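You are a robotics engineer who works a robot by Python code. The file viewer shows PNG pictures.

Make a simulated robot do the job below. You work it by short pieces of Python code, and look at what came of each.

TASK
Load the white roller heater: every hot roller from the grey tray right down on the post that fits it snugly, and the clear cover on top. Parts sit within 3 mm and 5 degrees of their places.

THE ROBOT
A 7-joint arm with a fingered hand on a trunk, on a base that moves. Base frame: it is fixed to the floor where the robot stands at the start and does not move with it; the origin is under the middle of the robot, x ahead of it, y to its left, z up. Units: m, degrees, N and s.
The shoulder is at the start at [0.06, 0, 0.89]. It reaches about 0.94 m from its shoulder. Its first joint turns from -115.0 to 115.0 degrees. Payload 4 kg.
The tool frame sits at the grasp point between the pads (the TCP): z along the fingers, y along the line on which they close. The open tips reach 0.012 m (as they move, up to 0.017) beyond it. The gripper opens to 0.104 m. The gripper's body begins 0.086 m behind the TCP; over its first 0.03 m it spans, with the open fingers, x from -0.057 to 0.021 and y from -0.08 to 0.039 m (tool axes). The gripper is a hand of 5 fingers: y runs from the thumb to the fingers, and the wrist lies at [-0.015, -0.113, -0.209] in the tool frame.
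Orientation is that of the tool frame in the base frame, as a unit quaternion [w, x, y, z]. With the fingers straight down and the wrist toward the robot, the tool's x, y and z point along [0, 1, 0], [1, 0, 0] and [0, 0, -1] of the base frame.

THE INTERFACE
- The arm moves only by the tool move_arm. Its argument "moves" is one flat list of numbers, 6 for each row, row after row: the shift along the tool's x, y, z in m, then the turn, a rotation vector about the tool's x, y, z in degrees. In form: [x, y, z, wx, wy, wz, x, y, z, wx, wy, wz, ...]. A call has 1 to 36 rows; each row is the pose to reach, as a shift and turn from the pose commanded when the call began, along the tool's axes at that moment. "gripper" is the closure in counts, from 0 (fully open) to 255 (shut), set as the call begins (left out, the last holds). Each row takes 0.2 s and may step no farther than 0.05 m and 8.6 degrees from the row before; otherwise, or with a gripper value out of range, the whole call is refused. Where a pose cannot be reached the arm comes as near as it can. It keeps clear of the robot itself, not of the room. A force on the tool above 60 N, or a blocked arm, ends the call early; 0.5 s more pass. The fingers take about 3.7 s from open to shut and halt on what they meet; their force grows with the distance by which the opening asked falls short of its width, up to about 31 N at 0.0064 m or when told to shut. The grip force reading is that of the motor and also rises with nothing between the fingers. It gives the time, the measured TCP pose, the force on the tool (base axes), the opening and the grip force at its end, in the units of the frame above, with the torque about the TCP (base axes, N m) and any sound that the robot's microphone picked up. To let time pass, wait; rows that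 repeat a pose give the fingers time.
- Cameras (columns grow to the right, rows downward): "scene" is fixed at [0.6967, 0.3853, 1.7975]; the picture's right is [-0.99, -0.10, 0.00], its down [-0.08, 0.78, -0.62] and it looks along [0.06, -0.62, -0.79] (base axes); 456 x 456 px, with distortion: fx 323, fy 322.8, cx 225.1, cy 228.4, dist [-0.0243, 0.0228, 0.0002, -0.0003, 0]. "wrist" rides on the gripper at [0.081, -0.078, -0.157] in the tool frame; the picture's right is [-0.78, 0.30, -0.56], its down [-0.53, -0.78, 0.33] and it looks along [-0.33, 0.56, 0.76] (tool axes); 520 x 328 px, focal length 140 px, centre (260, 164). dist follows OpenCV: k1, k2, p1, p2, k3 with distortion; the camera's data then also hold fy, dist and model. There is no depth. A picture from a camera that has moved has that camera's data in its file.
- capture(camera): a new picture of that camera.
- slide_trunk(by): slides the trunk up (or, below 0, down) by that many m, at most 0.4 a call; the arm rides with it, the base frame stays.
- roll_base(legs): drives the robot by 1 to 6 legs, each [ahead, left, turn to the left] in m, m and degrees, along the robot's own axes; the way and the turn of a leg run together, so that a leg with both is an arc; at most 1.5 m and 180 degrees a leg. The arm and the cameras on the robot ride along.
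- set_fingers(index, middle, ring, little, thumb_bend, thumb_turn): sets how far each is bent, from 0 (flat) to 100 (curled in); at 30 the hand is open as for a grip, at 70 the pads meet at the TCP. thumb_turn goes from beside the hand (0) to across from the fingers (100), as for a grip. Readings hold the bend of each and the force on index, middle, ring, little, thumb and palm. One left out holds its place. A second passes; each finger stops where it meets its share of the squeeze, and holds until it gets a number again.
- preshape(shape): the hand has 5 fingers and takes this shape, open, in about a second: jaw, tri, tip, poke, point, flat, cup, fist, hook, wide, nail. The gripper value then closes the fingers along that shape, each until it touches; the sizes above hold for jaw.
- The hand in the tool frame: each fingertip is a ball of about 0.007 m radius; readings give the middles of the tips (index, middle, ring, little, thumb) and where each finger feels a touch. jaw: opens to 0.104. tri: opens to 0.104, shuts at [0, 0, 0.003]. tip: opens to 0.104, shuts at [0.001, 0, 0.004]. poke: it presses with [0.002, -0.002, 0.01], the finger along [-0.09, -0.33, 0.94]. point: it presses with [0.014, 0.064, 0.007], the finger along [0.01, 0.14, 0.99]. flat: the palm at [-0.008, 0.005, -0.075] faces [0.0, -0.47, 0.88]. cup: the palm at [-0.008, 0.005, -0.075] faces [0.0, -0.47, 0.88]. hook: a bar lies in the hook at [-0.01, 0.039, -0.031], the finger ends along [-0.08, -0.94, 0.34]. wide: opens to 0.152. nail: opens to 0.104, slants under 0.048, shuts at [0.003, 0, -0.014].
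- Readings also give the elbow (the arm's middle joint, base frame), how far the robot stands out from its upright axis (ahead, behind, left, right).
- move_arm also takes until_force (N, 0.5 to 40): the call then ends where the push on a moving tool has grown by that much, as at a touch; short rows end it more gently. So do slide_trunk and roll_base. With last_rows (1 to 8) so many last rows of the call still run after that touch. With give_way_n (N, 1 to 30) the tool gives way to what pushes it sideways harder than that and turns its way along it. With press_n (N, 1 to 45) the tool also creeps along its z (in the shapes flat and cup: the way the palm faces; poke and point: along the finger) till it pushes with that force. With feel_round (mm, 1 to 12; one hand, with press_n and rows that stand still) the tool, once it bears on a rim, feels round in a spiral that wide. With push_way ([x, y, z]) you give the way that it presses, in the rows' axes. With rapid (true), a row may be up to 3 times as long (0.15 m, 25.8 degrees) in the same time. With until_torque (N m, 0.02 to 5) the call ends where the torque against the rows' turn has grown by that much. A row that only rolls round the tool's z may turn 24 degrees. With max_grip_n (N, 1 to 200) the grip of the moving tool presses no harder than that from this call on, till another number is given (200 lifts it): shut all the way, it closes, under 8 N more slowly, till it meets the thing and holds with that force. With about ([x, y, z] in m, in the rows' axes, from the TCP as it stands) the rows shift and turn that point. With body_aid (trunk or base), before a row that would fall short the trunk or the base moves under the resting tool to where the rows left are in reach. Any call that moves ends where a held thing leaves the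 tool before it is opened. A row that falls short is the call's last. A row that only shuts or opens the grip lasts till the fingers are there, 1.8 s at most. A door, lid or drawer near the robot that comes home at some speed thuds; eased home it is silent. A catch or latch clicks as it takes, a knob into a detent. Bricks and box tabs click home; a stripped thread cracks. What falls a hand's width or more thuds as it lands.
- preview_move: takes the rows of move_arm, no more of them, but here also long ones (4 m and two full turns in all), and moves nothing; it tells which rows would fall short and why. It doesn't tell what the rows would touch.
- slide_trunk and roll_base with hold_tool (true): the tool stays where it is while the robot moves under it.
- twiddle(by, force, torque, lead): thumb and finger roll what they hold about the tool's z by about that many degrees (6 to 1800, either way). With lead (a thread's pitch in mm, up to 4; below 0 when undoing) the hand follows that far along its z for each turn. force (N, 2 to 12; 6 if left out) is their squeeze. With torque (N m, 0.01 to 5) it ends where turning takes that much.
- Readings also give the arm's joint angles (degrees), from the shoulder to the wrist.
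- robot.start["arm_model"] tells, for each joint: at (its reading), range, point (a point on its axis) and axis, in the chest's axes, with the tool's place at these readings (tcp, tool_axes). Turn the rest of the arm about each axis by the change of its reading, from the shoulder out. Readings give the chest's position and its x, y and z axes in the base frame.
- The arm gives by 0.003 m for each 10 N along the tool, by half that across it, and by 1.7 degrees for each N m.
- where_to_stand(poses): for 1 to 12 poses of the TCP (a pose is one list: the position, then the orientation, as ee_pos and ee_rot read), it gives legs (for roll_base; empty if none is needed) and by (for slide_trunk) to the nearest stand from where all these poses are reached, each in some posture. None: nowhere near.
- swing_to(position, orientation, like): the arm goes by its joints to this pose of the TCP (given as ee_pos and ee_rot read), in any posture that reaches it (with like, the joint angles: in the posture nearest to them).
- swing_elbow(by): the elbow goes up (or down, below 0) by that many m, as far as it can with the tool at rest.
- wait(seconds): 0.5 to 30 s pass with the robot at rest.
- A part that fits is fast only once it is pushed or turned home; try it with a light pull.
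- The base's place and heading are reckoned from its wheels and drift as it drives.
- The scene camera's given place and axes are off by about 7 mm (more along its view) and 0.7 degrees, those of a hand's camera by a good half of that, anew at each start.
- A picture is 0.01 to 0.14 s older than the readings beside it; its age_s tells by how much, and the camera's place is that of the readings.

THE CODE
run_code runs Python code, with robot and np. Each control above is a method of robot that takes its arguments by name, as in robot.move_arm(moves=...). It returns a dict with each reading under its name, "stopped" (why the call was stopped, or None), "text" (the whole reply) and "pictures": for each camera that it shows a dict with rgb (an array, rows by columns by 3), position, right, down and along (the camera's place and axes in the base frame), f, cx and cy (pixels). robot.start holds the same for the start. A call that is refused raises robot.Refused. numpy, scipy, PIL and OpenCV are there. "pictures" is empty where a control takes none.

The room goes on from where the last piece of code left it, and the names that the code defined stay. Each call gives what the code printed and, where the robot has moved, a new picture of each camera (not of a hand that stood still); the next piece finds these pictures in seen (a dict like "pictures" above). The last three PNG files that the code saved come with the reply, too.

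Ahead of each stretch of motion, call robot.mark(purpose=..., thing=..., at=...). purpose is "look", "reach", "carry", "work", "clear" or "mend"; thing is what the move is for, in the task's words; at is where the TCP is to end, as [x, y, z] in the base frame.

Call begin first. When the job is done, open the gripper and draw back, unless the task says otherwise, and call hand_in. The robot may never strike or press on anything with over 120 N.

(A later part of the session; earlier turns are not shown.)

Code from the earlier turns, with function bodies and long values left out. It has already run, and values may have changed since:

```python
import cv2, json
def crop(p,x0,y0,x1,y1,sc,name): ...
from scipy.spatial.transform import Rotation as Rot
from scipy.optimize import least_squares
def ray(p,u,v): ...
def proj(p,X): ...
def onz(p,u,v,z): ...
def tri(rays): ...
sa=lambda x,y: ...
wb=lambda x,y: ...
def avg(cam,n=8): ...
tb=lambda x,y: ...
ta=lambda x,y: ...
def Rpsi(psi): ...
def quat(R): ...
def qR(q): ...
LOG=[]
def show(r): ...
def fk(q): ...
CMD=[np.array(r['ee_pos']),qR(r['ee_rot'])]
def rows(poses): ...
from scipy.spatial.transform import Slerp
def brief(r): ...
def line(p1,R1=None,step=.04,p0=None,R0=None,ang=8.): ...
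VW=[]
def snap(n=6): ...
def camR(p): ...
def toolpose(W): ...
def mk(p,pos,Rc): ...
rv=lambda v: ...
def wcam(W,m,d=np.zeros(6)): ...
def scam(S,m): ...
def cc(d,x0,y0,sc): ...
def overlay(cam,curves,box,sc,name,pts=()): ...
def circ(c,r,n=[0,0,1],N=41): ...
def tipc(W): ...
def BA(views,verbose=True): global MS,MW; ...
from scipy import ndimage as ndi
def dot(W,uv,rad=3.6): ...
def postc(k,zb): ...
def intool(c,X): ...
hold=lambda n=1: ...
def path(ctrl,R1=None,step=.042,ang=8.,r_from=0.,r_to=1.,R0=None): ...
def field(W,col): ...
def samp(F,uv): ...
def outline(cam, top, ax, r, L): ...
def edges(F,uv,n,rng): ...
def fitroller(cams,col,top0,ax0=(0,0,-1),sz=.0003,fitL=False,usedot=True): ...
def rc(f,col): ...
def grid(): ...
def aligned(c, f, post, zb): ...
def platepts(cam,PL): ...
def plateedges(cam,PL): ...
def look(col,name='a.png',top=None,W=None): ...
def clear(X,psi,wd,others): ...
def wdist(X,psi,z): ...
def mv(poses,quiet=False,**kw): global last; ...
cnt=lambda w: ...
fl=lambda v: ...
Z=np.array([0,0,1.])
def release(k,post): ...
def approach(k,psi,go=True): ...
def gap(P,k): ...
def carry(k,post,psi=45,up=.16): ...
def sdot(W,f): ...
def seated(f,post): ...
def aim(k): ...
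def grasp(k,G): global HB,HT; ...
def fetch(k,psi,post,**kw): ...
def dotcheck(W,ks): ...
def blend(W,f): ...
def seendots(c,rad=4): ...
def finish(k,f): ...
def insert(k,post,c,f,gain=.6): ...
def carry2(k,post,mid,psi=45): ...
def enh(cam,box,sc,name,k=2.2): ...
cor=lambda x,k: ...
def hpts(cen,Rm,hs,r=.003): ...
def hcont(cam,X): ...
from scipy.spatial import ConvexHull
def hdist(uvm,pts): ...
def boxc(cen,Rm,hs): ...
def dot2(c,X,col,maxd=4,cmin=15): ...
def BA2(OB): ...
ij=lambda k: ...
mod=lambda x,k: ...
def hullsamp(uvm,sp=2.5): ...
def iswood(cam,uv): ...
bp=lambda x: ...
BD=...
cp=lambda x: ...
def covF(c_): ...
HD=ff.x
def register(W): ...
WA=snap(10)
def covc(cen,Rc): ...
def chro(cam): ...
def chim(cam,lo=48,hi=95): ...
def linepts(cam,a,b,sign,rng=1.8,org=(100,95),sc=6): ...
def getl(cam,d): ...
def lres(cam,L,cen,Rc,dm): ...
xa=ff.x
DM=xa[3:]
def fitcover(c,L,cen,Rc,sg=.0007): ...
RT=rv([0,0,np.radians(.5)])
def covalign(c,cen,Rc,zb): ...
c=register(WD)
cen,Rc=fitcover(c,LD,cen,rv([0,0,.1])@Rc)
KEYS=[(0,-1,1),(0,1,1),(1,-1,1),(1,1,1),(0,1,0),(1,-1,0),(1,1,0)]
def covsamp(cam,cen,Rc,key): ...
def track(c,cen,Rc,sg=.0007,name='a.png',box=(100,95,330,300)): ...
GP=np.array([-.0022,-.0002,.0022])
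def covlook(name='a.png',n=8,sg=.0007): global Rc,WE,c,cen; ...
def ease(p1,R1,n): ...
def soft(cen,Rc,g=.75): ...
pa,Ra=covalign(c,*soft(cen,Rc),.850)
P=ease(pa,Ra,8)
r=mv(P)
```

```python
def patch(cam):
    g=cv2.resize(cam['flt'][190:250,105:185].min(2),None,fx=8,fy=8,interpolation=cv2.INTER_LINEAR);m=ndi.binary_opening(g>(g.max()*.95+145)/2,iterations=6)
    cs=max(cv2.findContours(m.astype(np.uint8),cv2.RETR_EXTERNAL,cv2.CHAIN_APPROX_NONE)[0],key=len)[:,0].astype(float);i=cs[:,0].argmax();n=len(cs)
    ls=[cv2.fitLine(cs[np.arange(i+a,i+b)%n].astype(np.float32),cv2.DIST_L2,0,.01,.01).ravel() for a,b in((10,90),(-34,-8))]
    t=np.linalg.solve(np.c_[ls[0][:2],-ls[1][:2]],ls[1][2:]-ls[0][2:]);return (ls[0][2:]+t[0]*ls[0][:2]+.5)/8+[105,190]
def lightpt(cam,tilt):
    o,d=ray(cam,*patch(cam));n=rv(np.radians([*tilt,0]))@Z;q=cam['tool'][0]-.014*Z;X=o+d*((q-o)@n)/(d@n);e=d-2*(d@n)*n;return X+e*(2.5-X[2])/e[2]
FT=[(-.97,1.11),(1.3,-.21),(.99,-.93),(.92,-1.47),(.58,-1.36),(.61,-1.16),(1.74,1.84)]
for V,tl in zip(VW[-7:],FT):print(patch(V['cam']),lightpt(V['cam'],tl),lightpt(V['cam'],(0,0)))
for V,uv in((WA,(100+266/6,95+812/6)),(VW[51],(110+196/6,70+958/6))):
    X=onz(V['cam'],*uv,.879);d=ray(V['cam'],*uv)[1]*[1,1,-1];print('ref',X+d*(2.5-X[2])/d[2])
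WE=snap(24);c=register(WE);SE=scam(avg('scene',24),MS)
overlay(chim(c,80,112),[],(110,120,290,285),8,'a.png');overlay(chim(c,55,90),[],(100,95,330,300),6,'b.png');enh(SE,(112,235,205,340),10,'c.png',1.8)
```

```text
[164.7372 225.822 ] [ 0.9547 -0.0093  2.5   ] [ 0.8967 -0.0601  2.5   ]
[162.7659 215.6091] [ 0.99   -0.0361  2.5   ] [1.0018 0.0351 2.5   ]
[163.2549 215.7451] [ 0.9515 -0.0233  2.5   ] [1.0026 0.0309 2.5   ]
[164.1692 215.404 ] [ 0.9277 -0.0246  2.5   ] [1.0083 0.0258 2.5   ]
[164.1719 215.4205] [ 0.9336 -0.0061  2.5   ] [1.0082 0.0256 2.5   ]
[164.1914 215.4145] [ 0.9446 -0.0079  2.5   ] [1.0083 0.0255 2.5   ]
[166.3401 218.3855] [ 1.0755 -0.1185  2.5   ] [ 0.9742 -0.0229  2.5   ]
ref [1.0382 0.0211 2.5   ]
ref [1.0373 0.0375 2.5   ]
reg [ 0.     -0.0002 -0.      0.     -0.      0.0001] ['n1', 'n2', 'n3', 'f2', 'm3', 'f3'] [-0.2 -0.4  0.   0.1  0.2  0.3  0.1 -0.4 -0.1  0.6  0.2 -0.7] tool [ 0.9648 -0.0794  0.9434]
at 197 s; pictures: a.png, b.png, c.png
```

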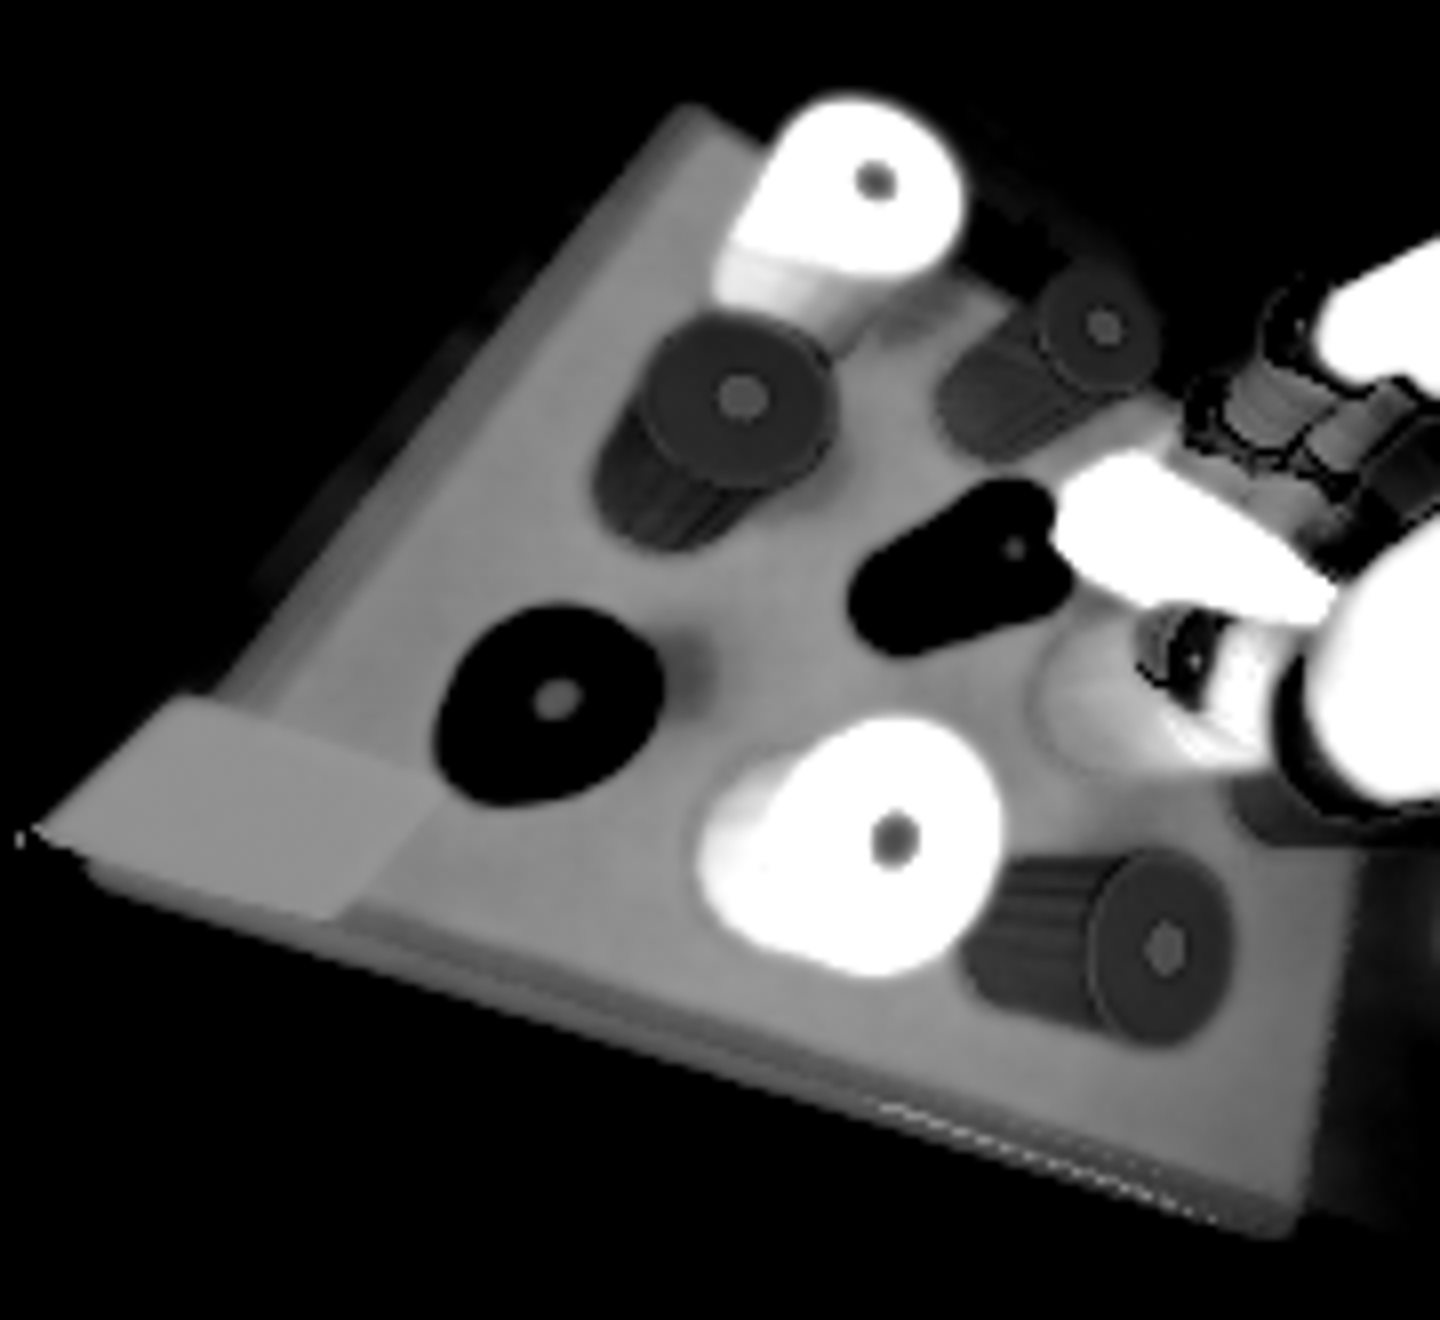

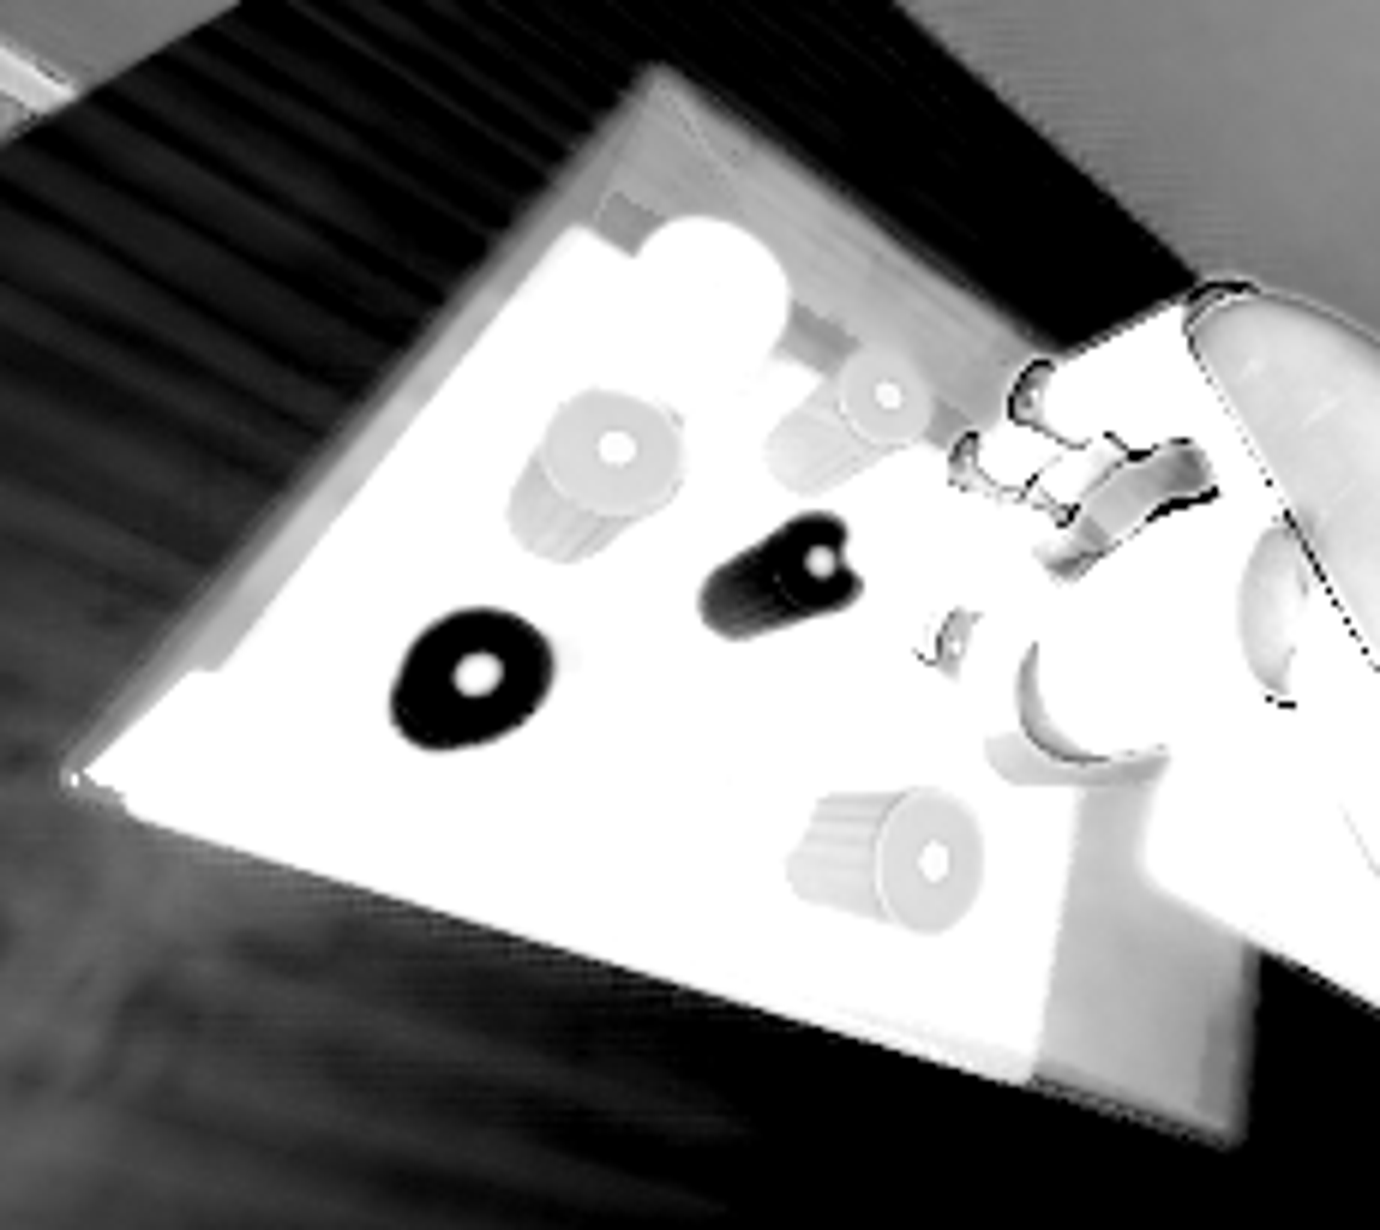

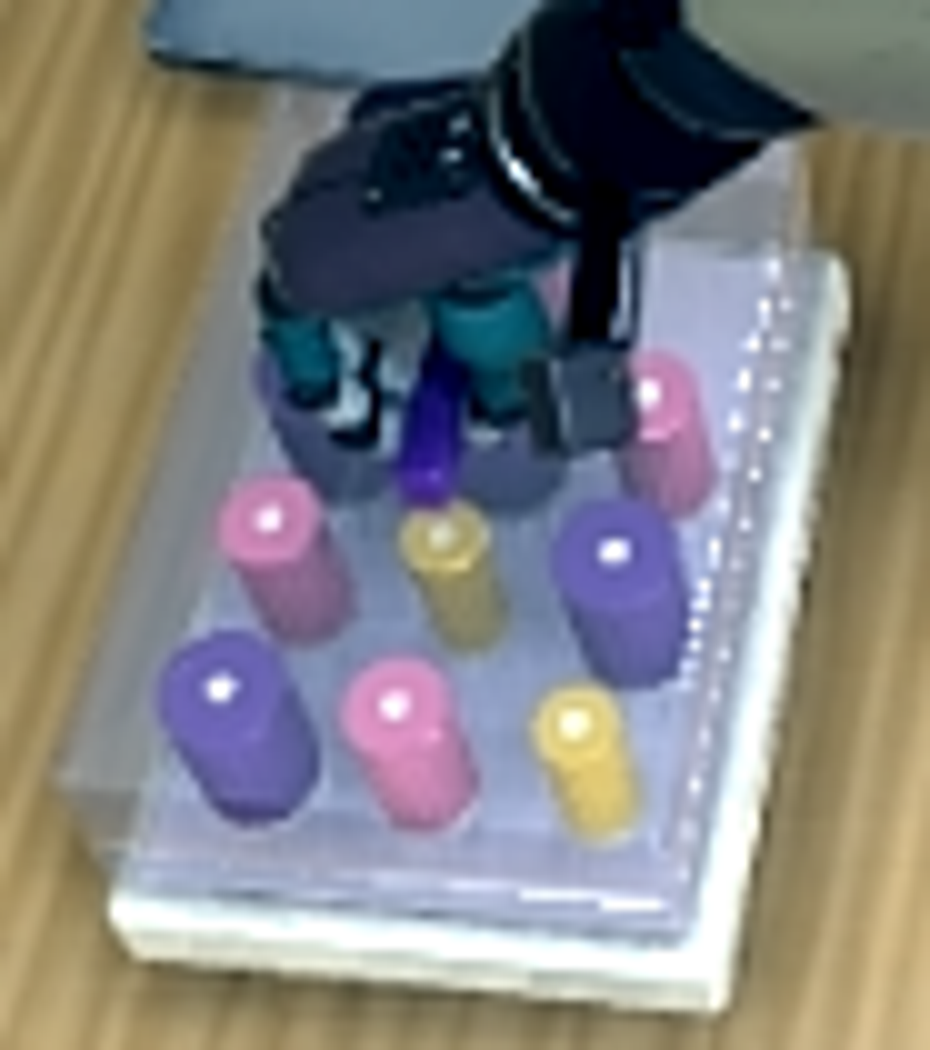

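```python
def fitcover(c,L,cen,Rc,sg=.0007):
    tl=np.radians(least_squares(lambda t:(lightpt(c,t)[:2]-[.953,-.010])*100,[0.1,0.1]).x)
    def res(x):
        Rm=rv(x[3:])@Rc;return np.r_[lres(c,L,x[:3],Rm,DM)/1.,(intool(c,x[:3]+Rm@[0,0,.051])-GP)/sg,np.tile((Rm[:2,2]-[tl[1],-tl[0]])/.006,9)]
    ff=least_squares(res,np.r_[cen,0,0,0],x_scale=[.001]*3+[.01]*3,loss='soft_l1',f_scale=.6);x=ff.x;Rm=rv(x[3:])@Rc;sd=np.sqrt(np.diag(np.linalg.inv(ff.jac.T@ff.jac)))
    print('rim centre',x[:3]+Rm@[0,0,-.04],'rot',np.degrees(Rot.from_matrix(Rm).as_rotvec()).round(2),'sd',np.degrees(sd[3:]).round(2),'grip pt',intool(c,x[:3]+Rm@[0,0,.051]),'res',np.median(np.abs(ff.fun)));return x[:3],Rm
LEe=getl(c,{(1,1,1):[((68,758),(640,70))],(0,-1,1):[((72,791),(112,805)),((1045,1094),(1215,1148))],(0,1,1):[((675,68),(1045,345))],(1,-1,1):[((1260,965),(1247,1125))]})
cen,Rc=fitcover(c,LEe,cen,RT)
overlay(chim(c,55,90),covc(cen,Rc),(100,95,330,300),6,'b.png',np.concatenate(list(LEe.values())))
track(c,cen,Rc);print(BD[:2])
```

```text
rim centre [ 0.9642 -0.0805  0.849 ] rot [-0.24 -0.33  0.29] sd [0.11 0.11 0.13] grip pt [-0.0008 -0.001   0.0034] res 0.17822322136055946
rim centre [ 0.964  -0.0804  0.8489] rot [-0.25 -0.32  0.4 ] sd [0.11 0.11 0.14] grip pt [-0.0007 -0.0012  0.0035] res 0.20756360326977244 [20, 39, 16, 69]
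[ 0.9653 -0.0827]
at 197 s; pictures: b.png, a.png
```

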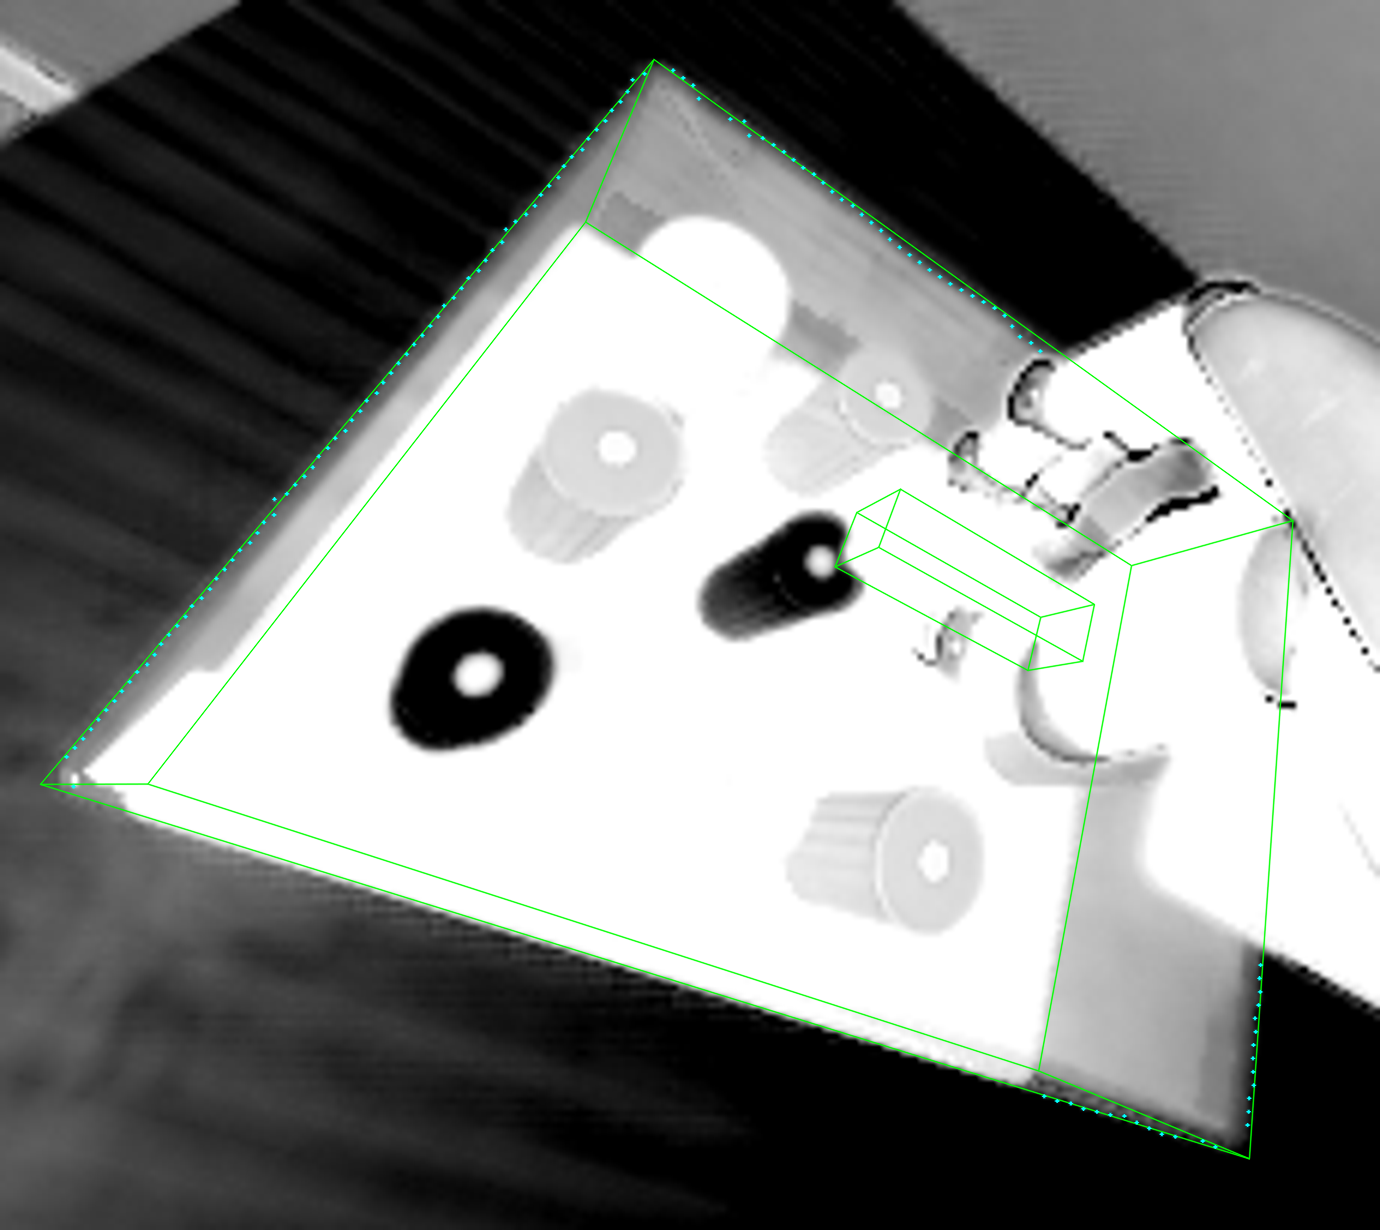

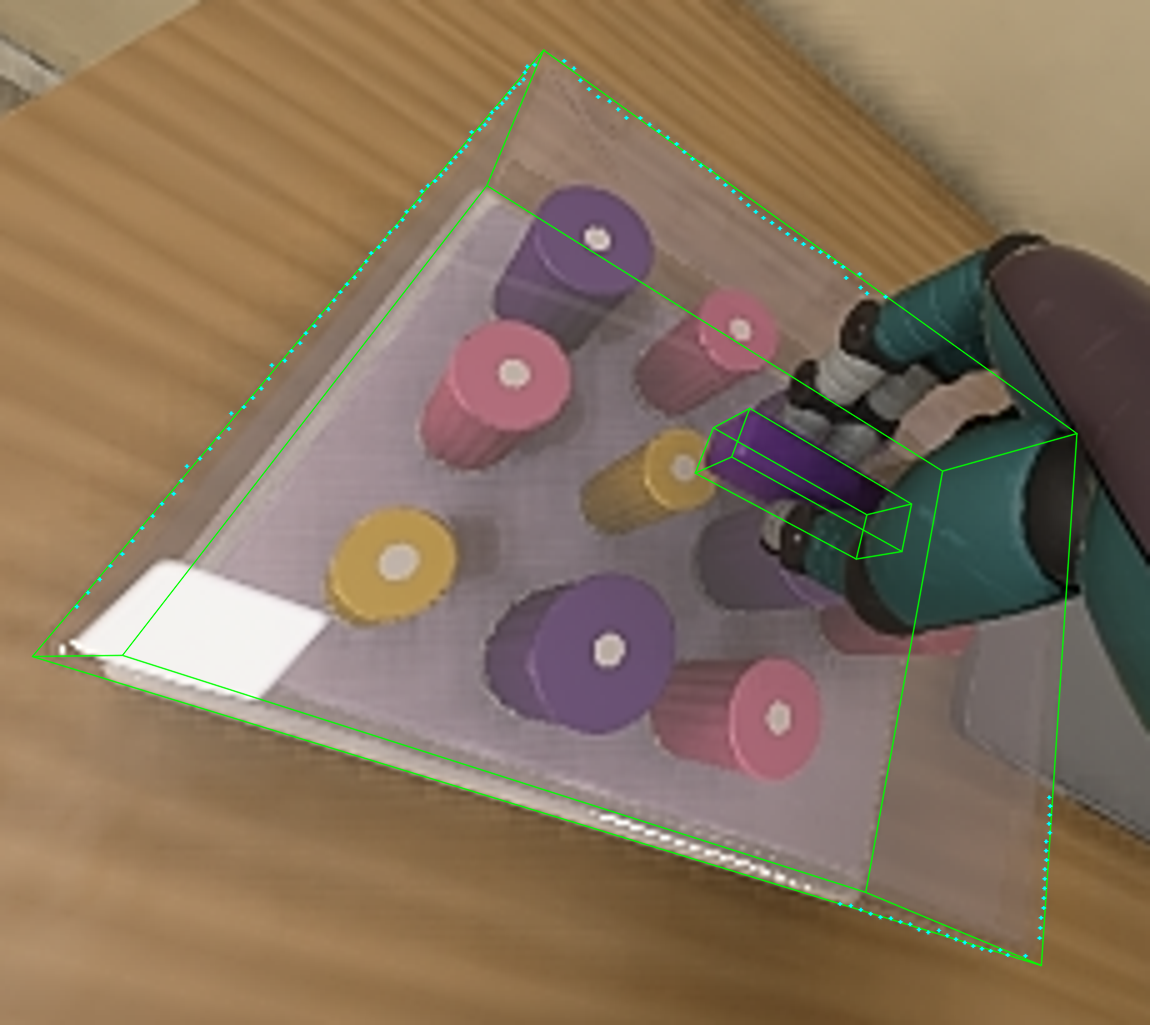

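```python
pa=CMD[0]+[.0005,-.0019,0];Ra=rv([0,0,np.radians(.1)])@CMD[1]
P=ease(pa,Ra,3)+line(pa-.017*Z,Ra,.00251,pa,Ra)
r=mv(P,until_force=6);covlook(n=12)
SE=scam(avg('scene',16),MS);enh(SE,(112,235,205,340),9,'c.png',1.5)
```

```text
t 198.8 stop stopped in row 7: the force on the tool changed by as much as was asked; the commanded pose now lies on the row's line, as far along as the tool got pos [0.9645, -0.0816, 0.9425] psi -0.6 tilt [0.24 0.24] F [1.3, 1.5, -0.4] T [-0.02, 0.04, 0.03] w 0.0078 ff [13.1, 10.2, 0.1, 0.0, 23.6, 0.0] q [-13.4, 10.9, -38.0, 117.0, 48.6, 26.4, -60.1] chest z 1.0104
    touch: [[0.0089, 0.0085, 0.0034], [-0.0072, 0.0083, 0.0042], -, -, [0.0016, -0.0079, 0.0025]]
    joints allow a turn about the tool's z of: [10.0, -190.0]
    stopped in row 7: the force on the tool changed by as much as was asked; the commanded pose now lies on the row's line, as far along as the tool got
reg [ 0.0009 -0.0006  0.0002 -0.     -0.     -0.    ] ['n1', 'n2', 'm2', 'n3', 'f2', 'm3', 'f3'] [-0.   0.1  0.3  0.1 -0.6 -0.1  0.5 -0.2  0.2 -0.4 -0.   0.4  0.3 -0.6] tool [ 0.9653 -0.082   0.9421]
rim centre [ 0.9645 -0.0824  0.8486] rot [-0.21  0.02  1.95] sd [0.11 0.11 0.14] grip pt [-0.0001 -0.0008  0.0025] res 0.1871830082128004 [22, 36, 14, 68]
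at 199 s; pictures: scene, wrist, a.png, c.png
```

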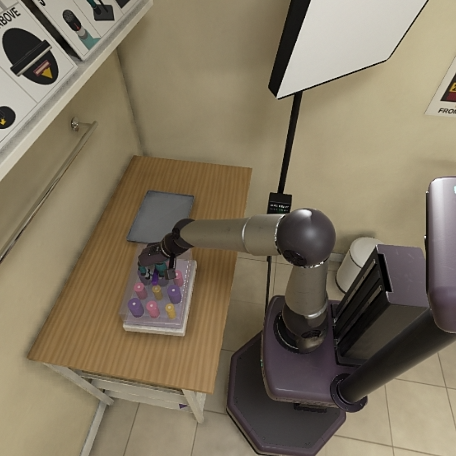

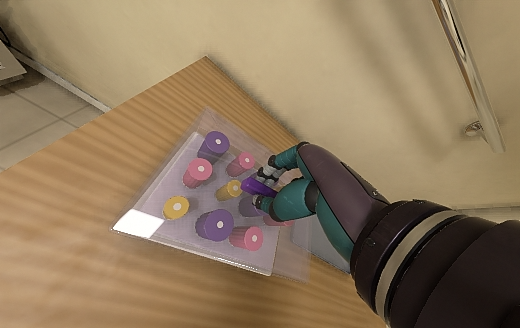

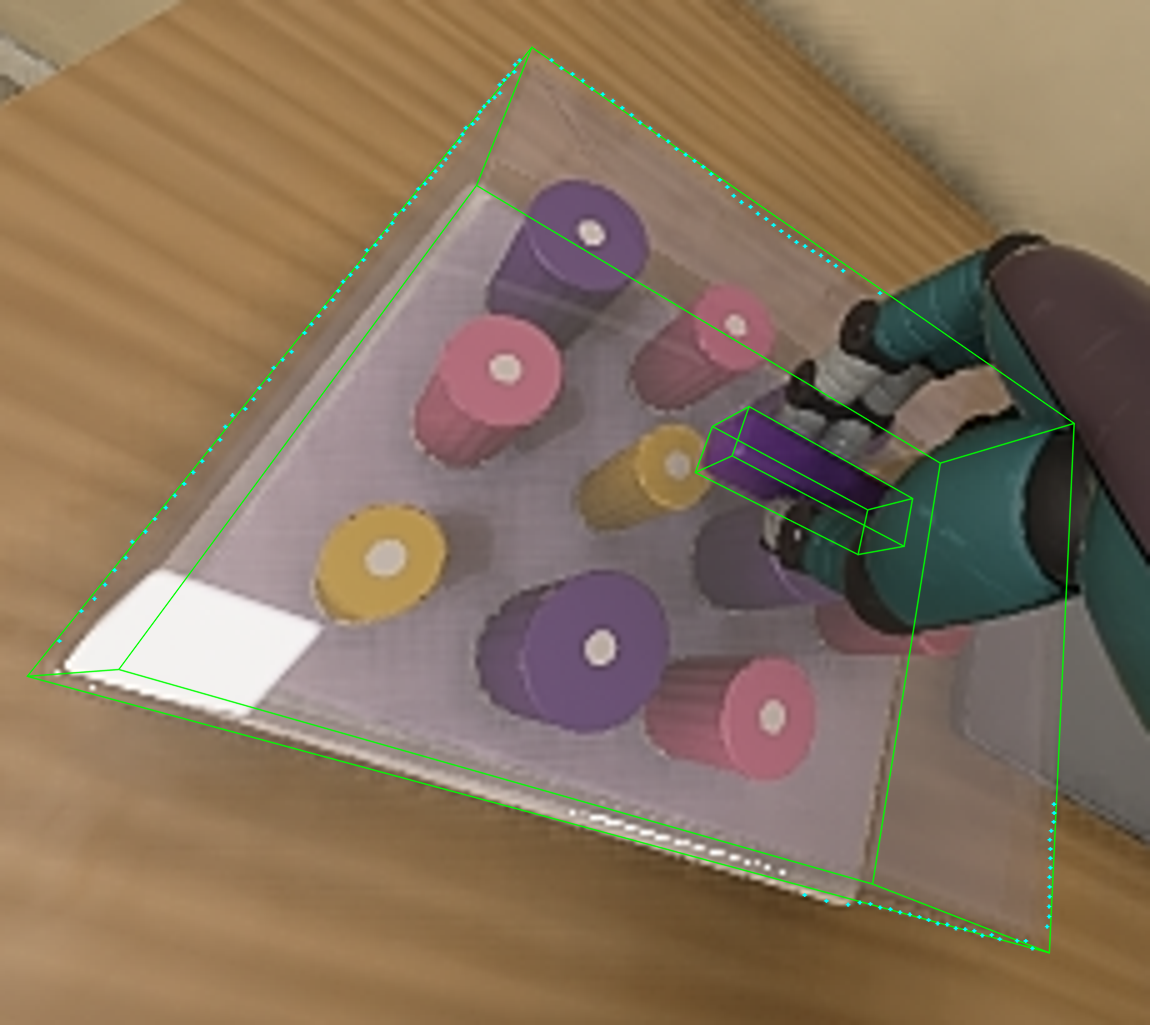

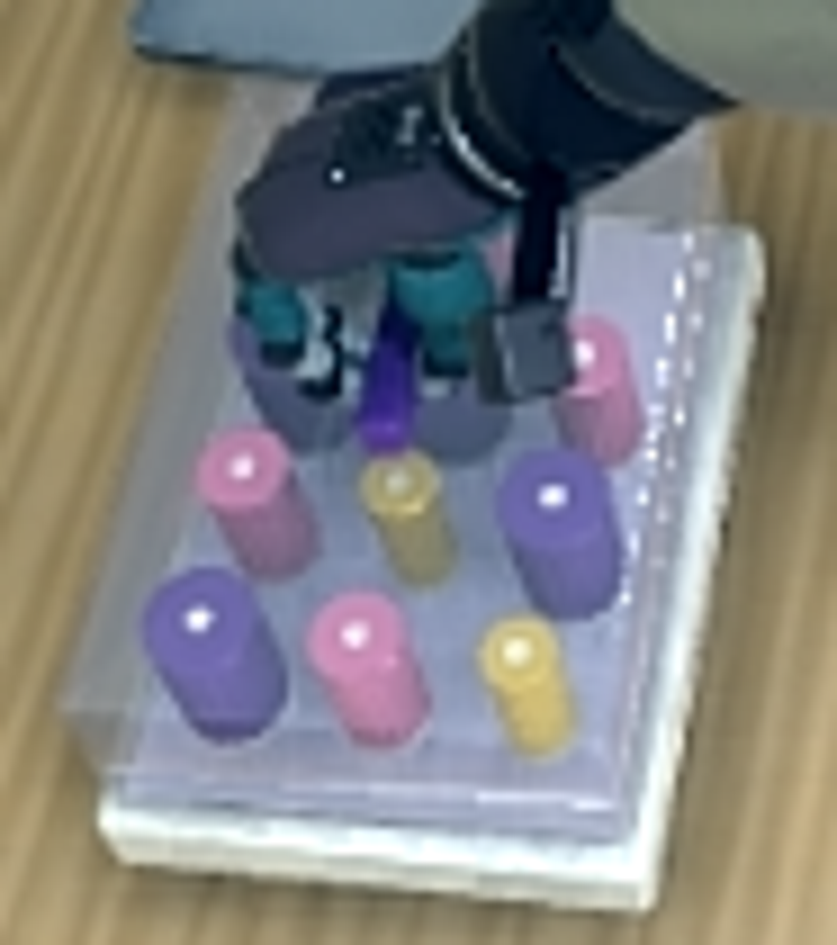

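```python
robot.mark(purpose='mend',thing='clear cover',at=[0.965,-0.082,0.934])
pa=CMD[0]+[.0002,0,.002];Ra=rv([0,0,np.radians(-.8)])@CMD[1]
r=mv(ease(pa,Ra,5));covlook(n=6)
r=robot.wait(seconds=2);last=r;brief(r);covlook(n=6)
```

```text
t 200.3 stop None pos [0.9653, -0.0831, 0.9434] psi -1.8 tilt [0.17 0.65] F [0.5, 0.3, -2.0] T [0.01, 0.03, 0.02] w 0.0078 ff [13.5, 9.5, 0.1, 0.1, 23.0, 0.1] q [-14.1, 10.8, -38.5, 116.9, 47.3, 26.3, -57.8] chest z 1.0105
    touch: [[0.0083, 0.0085, 0.004], [-0.007, 0.0076, 0.0037], -, -, [0.0016, -0.0086, 0.0026]]
    joints allow a turn about the tool's z of: [10.0, -190.0]
reg [ 0.0001 -0.      0.0002 -0.      0.      0.0002] ['n1', 'n2', 'm2', 'n3', 'f2', 'm3', 'f3'] [ 0.8 -0.6  0.4  0.1 -1.1 -0.  -0.1  0.5 -0.  -0.6 -0.3  0.4 -0.1 -0.7] tool [ 0.9651 -0.082   0.9434]
rim centre [ 0.9634 -0.081   0.8484] rot [ 0.11  0.17 -1.24] sd [0.11 0.12 0.13] grip pt [ 0.0007 -0.0014  0.0041] res 0.22385937581273496 [22, 38, 17, 69]
t 202.3 stop None pos [0.9653, -0.0832, 0.9432] psi -1.8 tilt [0.01 0.65] F [0.5, -0.1, -2.0] T [-0.03, -0.03, 0.01] w 0.0078 ff [13.4, 9.6, 0.1, 0.0, 23.1, 0.1] q [-14.1, 10.8, -38.5, 117.0, 47.3, 26.3, -57.7] chest z 1.0105
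    mean force: [-0.01, -0.07, -2.65]
    touch: [[0.009, 0.0089, 0.0033], [-0.0079, 0.0081, 0.0041], -, -, [0.0018, -0.0071, 0.0035]]
reg [ 0.0003 -0.0001  0.0001  0.     -0.     -0.    ] ['n1', 'n2', 'm2', 'n3', 'f2', 'm3', 'f3'] [ 0.1  0.1  0.1  0.1 -0.6  0.2  0.3 -0.3  0.2 -0.5 -0.1  0.4  0.1 -0.8] tool [ 0.9652 -0.0821  0.9431]
rim centre [ 0.9636 -0.0813  0.8482] rot [-0.03  0.18 -1.3 ] sd [0.11 0.11 0.14] grip pt [ 0.0008 -0.0014  0.0039] res 0.2262083757493949 [23, 39, 18, 70]
at 202 s; pictures: scene, wrist, a.png
```

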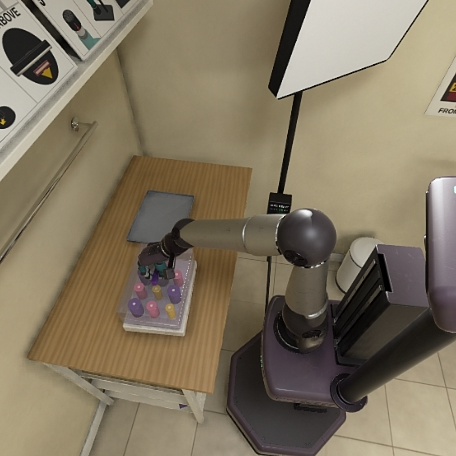

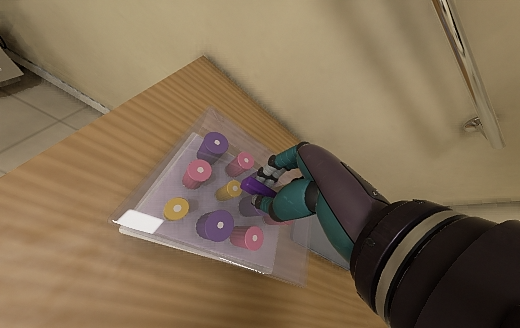

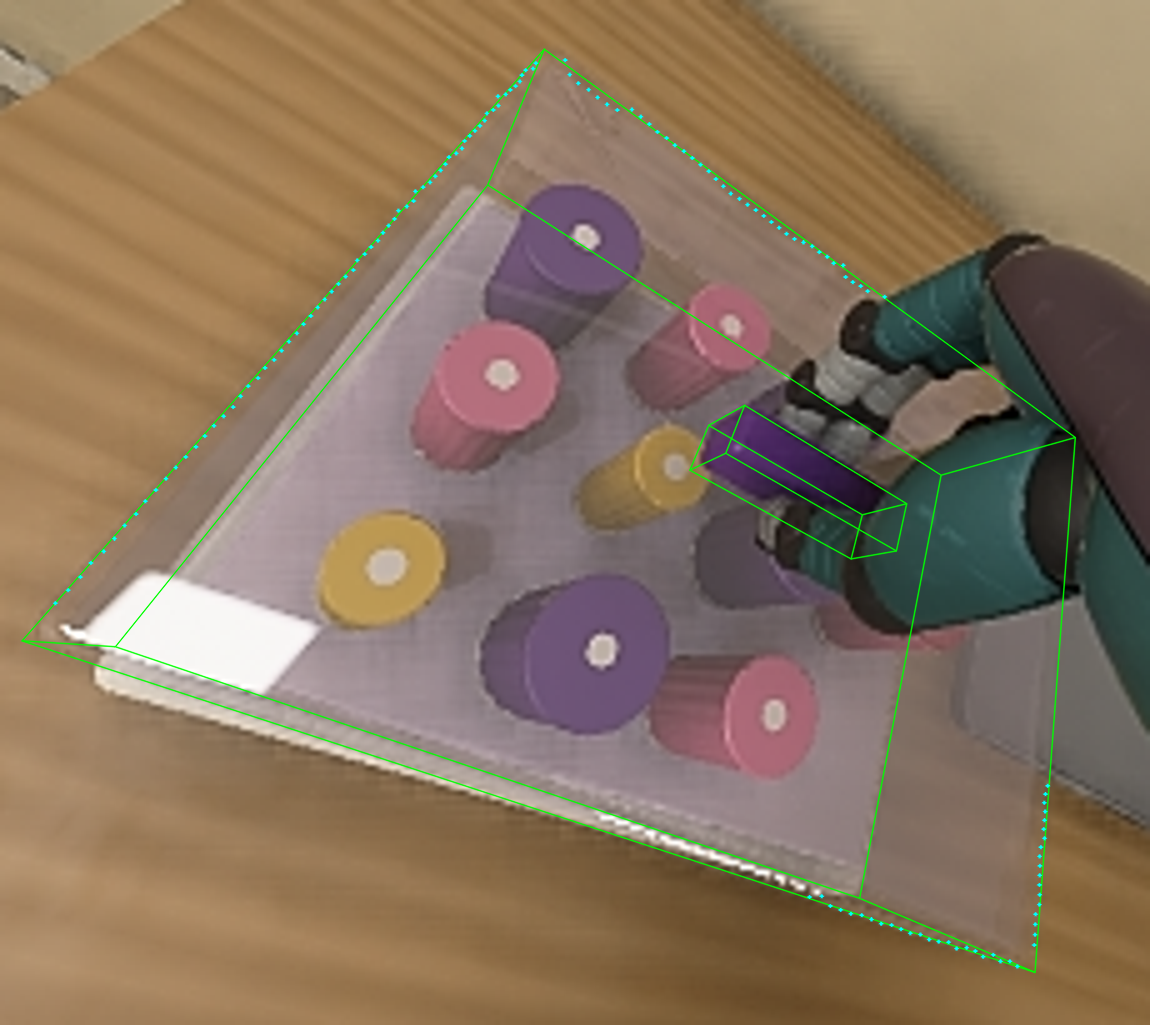

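```python
def handlefit(cam,hc,Rm,name=None):
    f_=cam['flt'];F=100*(f_[...,2]-f_[...,1])/(f_[...,2]+f_[...,1]+15);x=np.zeros(2);mp=lambda x:hpts(hc+[x[0],x[1],0],Rm,HD[4:7],HD[7])
    for rng in(2.5,1.5):
        uv=proj(cam,mp(x));V=uv[ConvexHull(uv).vertices];V=np.r_[V,V[:1]];sl=np.r_[0,np.cumsum(np.linalg.norm(np.diff(V,axis=0),axis=1))];t=np.arange(0,sl[-1],.8)
        U=np.c_[np.interp(t,sl,V[:,0]),np.interp(t,sl,V[:,1])];T=np.roll(U,-1,0)-np.roll(U,1,0);N=np.c_[T[:,1],-T[:,0]]/np.linalg.norm(T,axis=1)[:,None]
        ok=U[:,0]<U[:,0].min()+12;e,w=edges(F,U[ok],N[ok],rng);e=e[w>5]
        x=least_squares(lambda x:hdist(proj(cam,mp(x)),e),x,x_scale=.001,loss='cauchy',f_scale=.4).x
    if name:overlay(cam,boxc(hc+[x[0],x[1],0],Rm,HD[4:7]),(232,168,292,215),12,name,e)
    return hc+[x[0],x[1],0]
print('ref',handlefit(WA['cam'],HD[:3],rv([0,0,HD[3]]),'b.png'),xa[:2])
for zr in(.8475,.8485):
    h_=handlefit(c,np.r_[(cen+Rc@[0,0,.051])[:2],zr+.091],Rc,'c.png');print(h_,h_-Rc@[0,0,.091])
```

```text
ref [ 1.1742 -0.1415  0.8909] [ 1.1729 -0.1416]
[ 0.9658 -0.0821  0.9385] [ 0.9655 -0.0822  0.8475]
[ 0.9654 -0.0818  0.9395] [ 0.9651 -0.0818  0.8485]
at 202 s; pictures: b.png, c.png
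```

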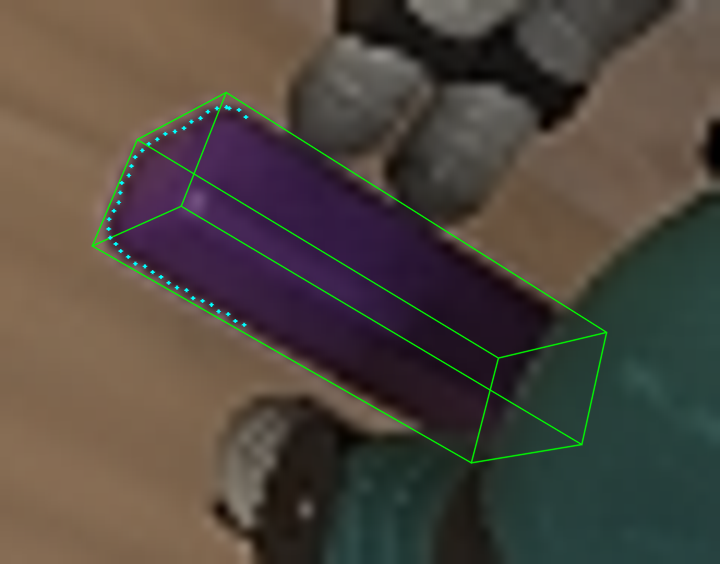

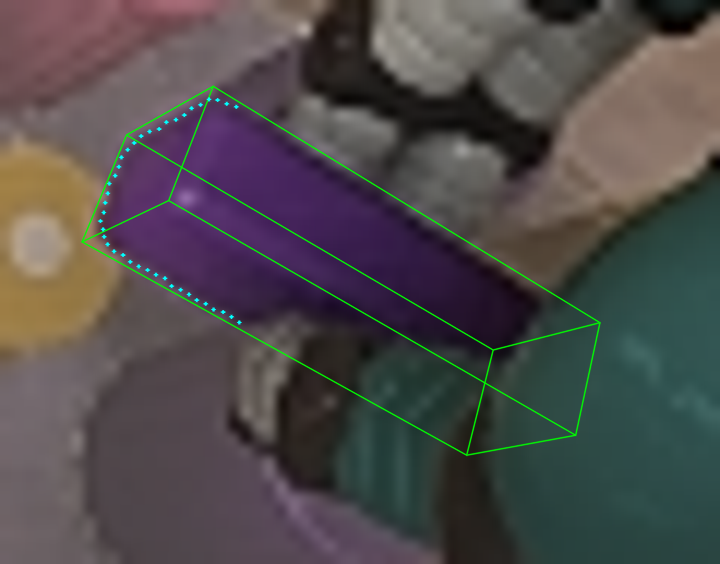

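```python
GP=np.array([.0003,-.001,.0035])
pa=CMD[0]+[.0005,-.0008,.0003];Ra=rv([0,0,np.radians(1.5)])@CMD[1]
r=mv(ease(pa,Ra,8));covlook(n=8)
h_=handlefit(c,cen+Rc@[0,0,.051],Rc);print(h_-Rc@[0,0,.091])
```

```text
t 204.0 stop None pos [0.9651, -0.0837, 0.9445] psi -0.5 tilt [0.08 0.4 ] F [-0.1, -0.3, -2.7] T [0.0, 0.04, -0.03] w 0.0082 ff [14.0, 9.1, 0.0, 0.0, 23.2, 0.1] q [-13.1, 10.9, -38.0, 116.6, 48.3, 27.3, -60.1] chest z 1.0105
    touch: [[0.0092, 0.0083, 0.0039], [-0.0079, 0.0084, 0.0034], -, -, [0.0021, -0.0086, 0.0033]]
    joints allow a turn about the tool's z of: [10.0, -190.0]
reg [ 0.0008  0.      0.0002  0.     -0.      0.    ] ['n1', 'n2', 'm2', 'n3', 'f2', 'm3', 'f3'] [ 0.1  0.3  0.3 -0.4 -0.3  0.1  0.1 -0.   0.  -0.6 -0.2  0.5 -0.  -0.7] tool [ 0.9656 -0.0833  0.9445]
rim centre [ 0.9646 -0.0817  0.8506] rot [ 0.68  0.04 -1.77] sd [0.12 0.12 0.14] grip pt [ 0.0005 -0.0009  0.0029] res 0.2586326851574443 [20, 25, 18, 70, 3]
[ 0.965  -0.0814  0.8506]
at 204 s; pictures: scene, wrist, a.png
```

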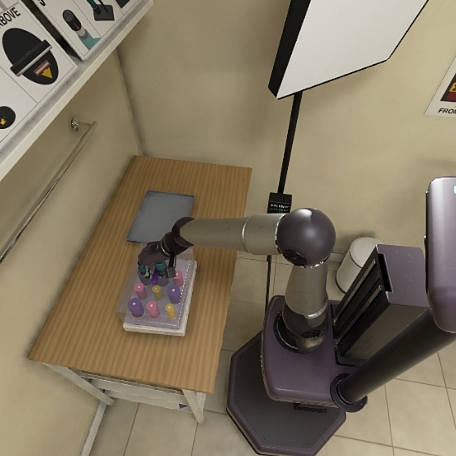

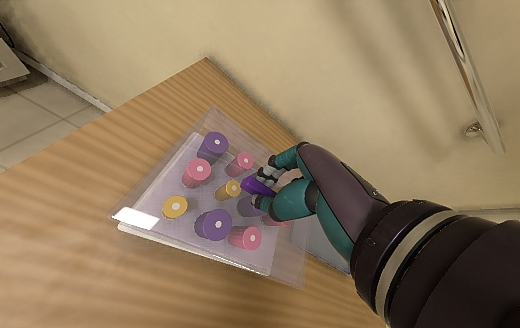

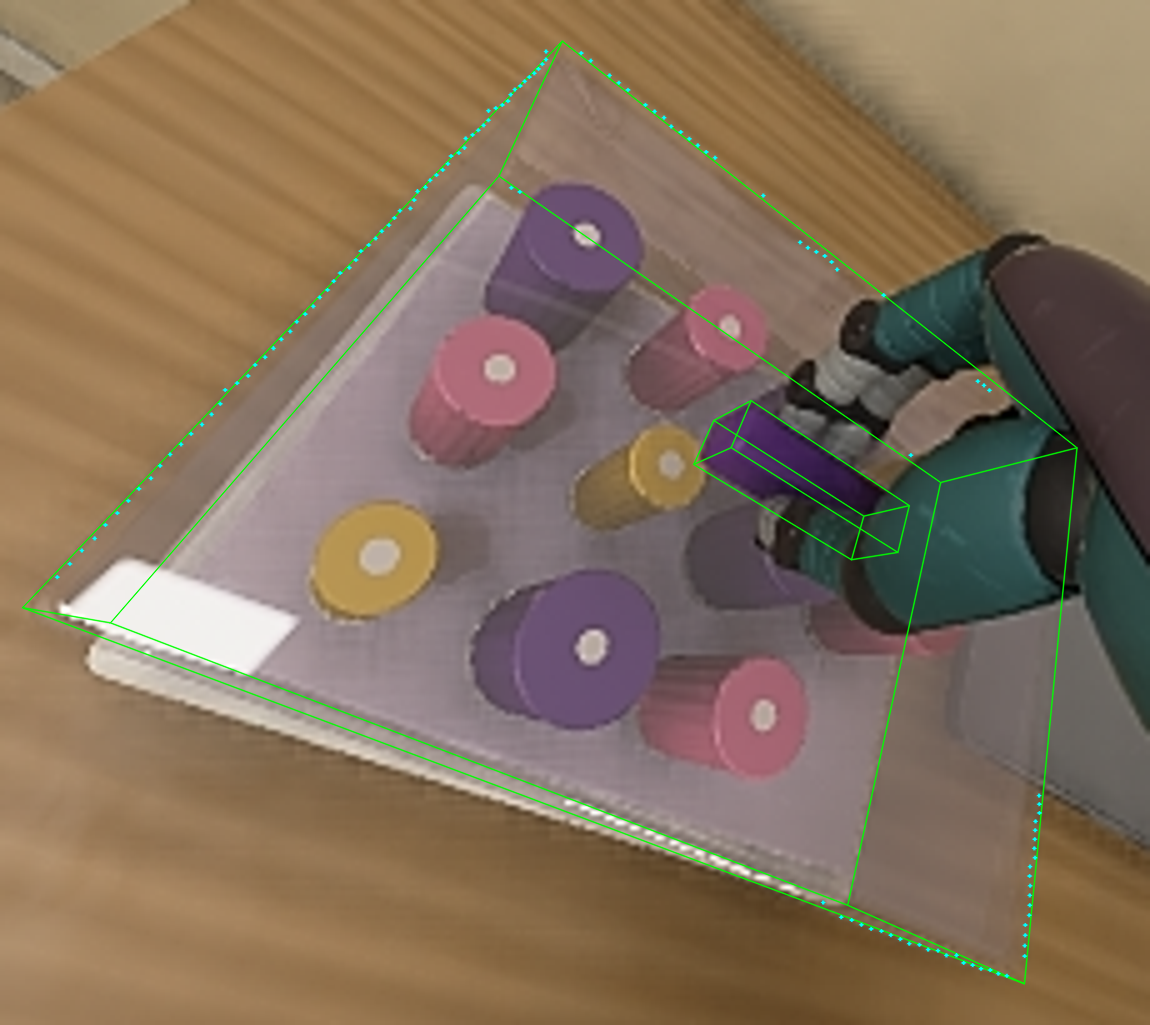

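```python
r=robot.wait(seconds=1.5);last=r;brief(r);print(r['fingertips']);covlook(n=8)
for l in LOG[-5:]:print(l['time_s'],l['fingertips'][:2],l['fingertips'][4],l['finger forces'])
```

```text
t 205.5 stop None pos [0.9651, -0.0837, 0.9444] psi -0.5 tilt [0.08 0.4 ] F [-0.6, -0.6, -2.2] T [-0.04, 0.02, 0.01] w 0.0086 ff [14.3, 9.2, 0.1, 0.0, 23.7, 0.0] q [-13.0, 10.9, -38.0, 116.6, 48.3, 27.2, -60.1] chest z 1.0105
    mean force: [0.03, 0.05, -2.54]
    touch: [[0.0103, 0.0078, 0.0041], [-0.0107, 0.0084, 0.0043], -, -, [0.0008, -0.0074, 0.0026]]
[[0.0101, 0.0112, 0.0036], [-0.0095, 0.0124, 0.0038], [-0.0246, -0.004, -0.066], [-0.0372, -0.0051, -0.0709], [0.0006, -0.013, 0.0034]]
reg [ 0.0008 -0.      0.0002  0.     -0.      0.    ] ['n1', 'n2', 'm2', 'n3', 'f2', 'm3', 'f3'] [ 0.1  0.3  0.3 -0.5 -0.3 -0.1  0.1  0.1  0.1 -0.5 -0.1  0.5 -0.  -0.7] tool [ 0.9656 -0.0833  0.9444]
rim centre [ 0.965  -0.0826  0.8509] rot [ 0.63 -0.05 -1.9 ] sd [0.13 0.14 0.15] grip pt [-0.0003 -0.0006  0.0026] res 0.37715523302134113 [22, 26, 18, 70, 3]
189.7 [[0.0094, 0.0121, 0.0043], [-0.01, 0.013, 0.0042]] [-0.0019, -0.0122, 0.0026] [11.3, 12.4, 0.0, 0.0, 24.2, 0.1]
197.0 [[0.0093, 0.0118, 0.0038], [-0.0068, 0.0131, 0.0048]] [0.0003, -0.0132, 0.0032] [11.9, 11.2, 0.1, 0.0, 23.5, 0.0]
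198.8 [[0.0093, 0.0118, 0.0038], [-0.0068, 0.0131, 0.0048]] [0.001, -0.0117, 0.003] [13.1, 10.2, 0.1, 0.0, 23.6, 0.0]
200.3 [[0.0093, 0.0118, 0.0038], [-0.0068, 0.0131, 0.0048]] [0.0022, -0.0135, 0.0029] [13.5, 9.5, 0.1, 0.1, 23.0, 0.1]
204.0 [[0.0093, 0.0118, 0.0038], [-0.007, 0.012, 0.0041]] [0.0022, -0.0135, 0.0029] [14.0, 9.1, 0.0, 0.0, 23.2, 0.1]
at 206 s; pictures: scene, wrist, a.png
```

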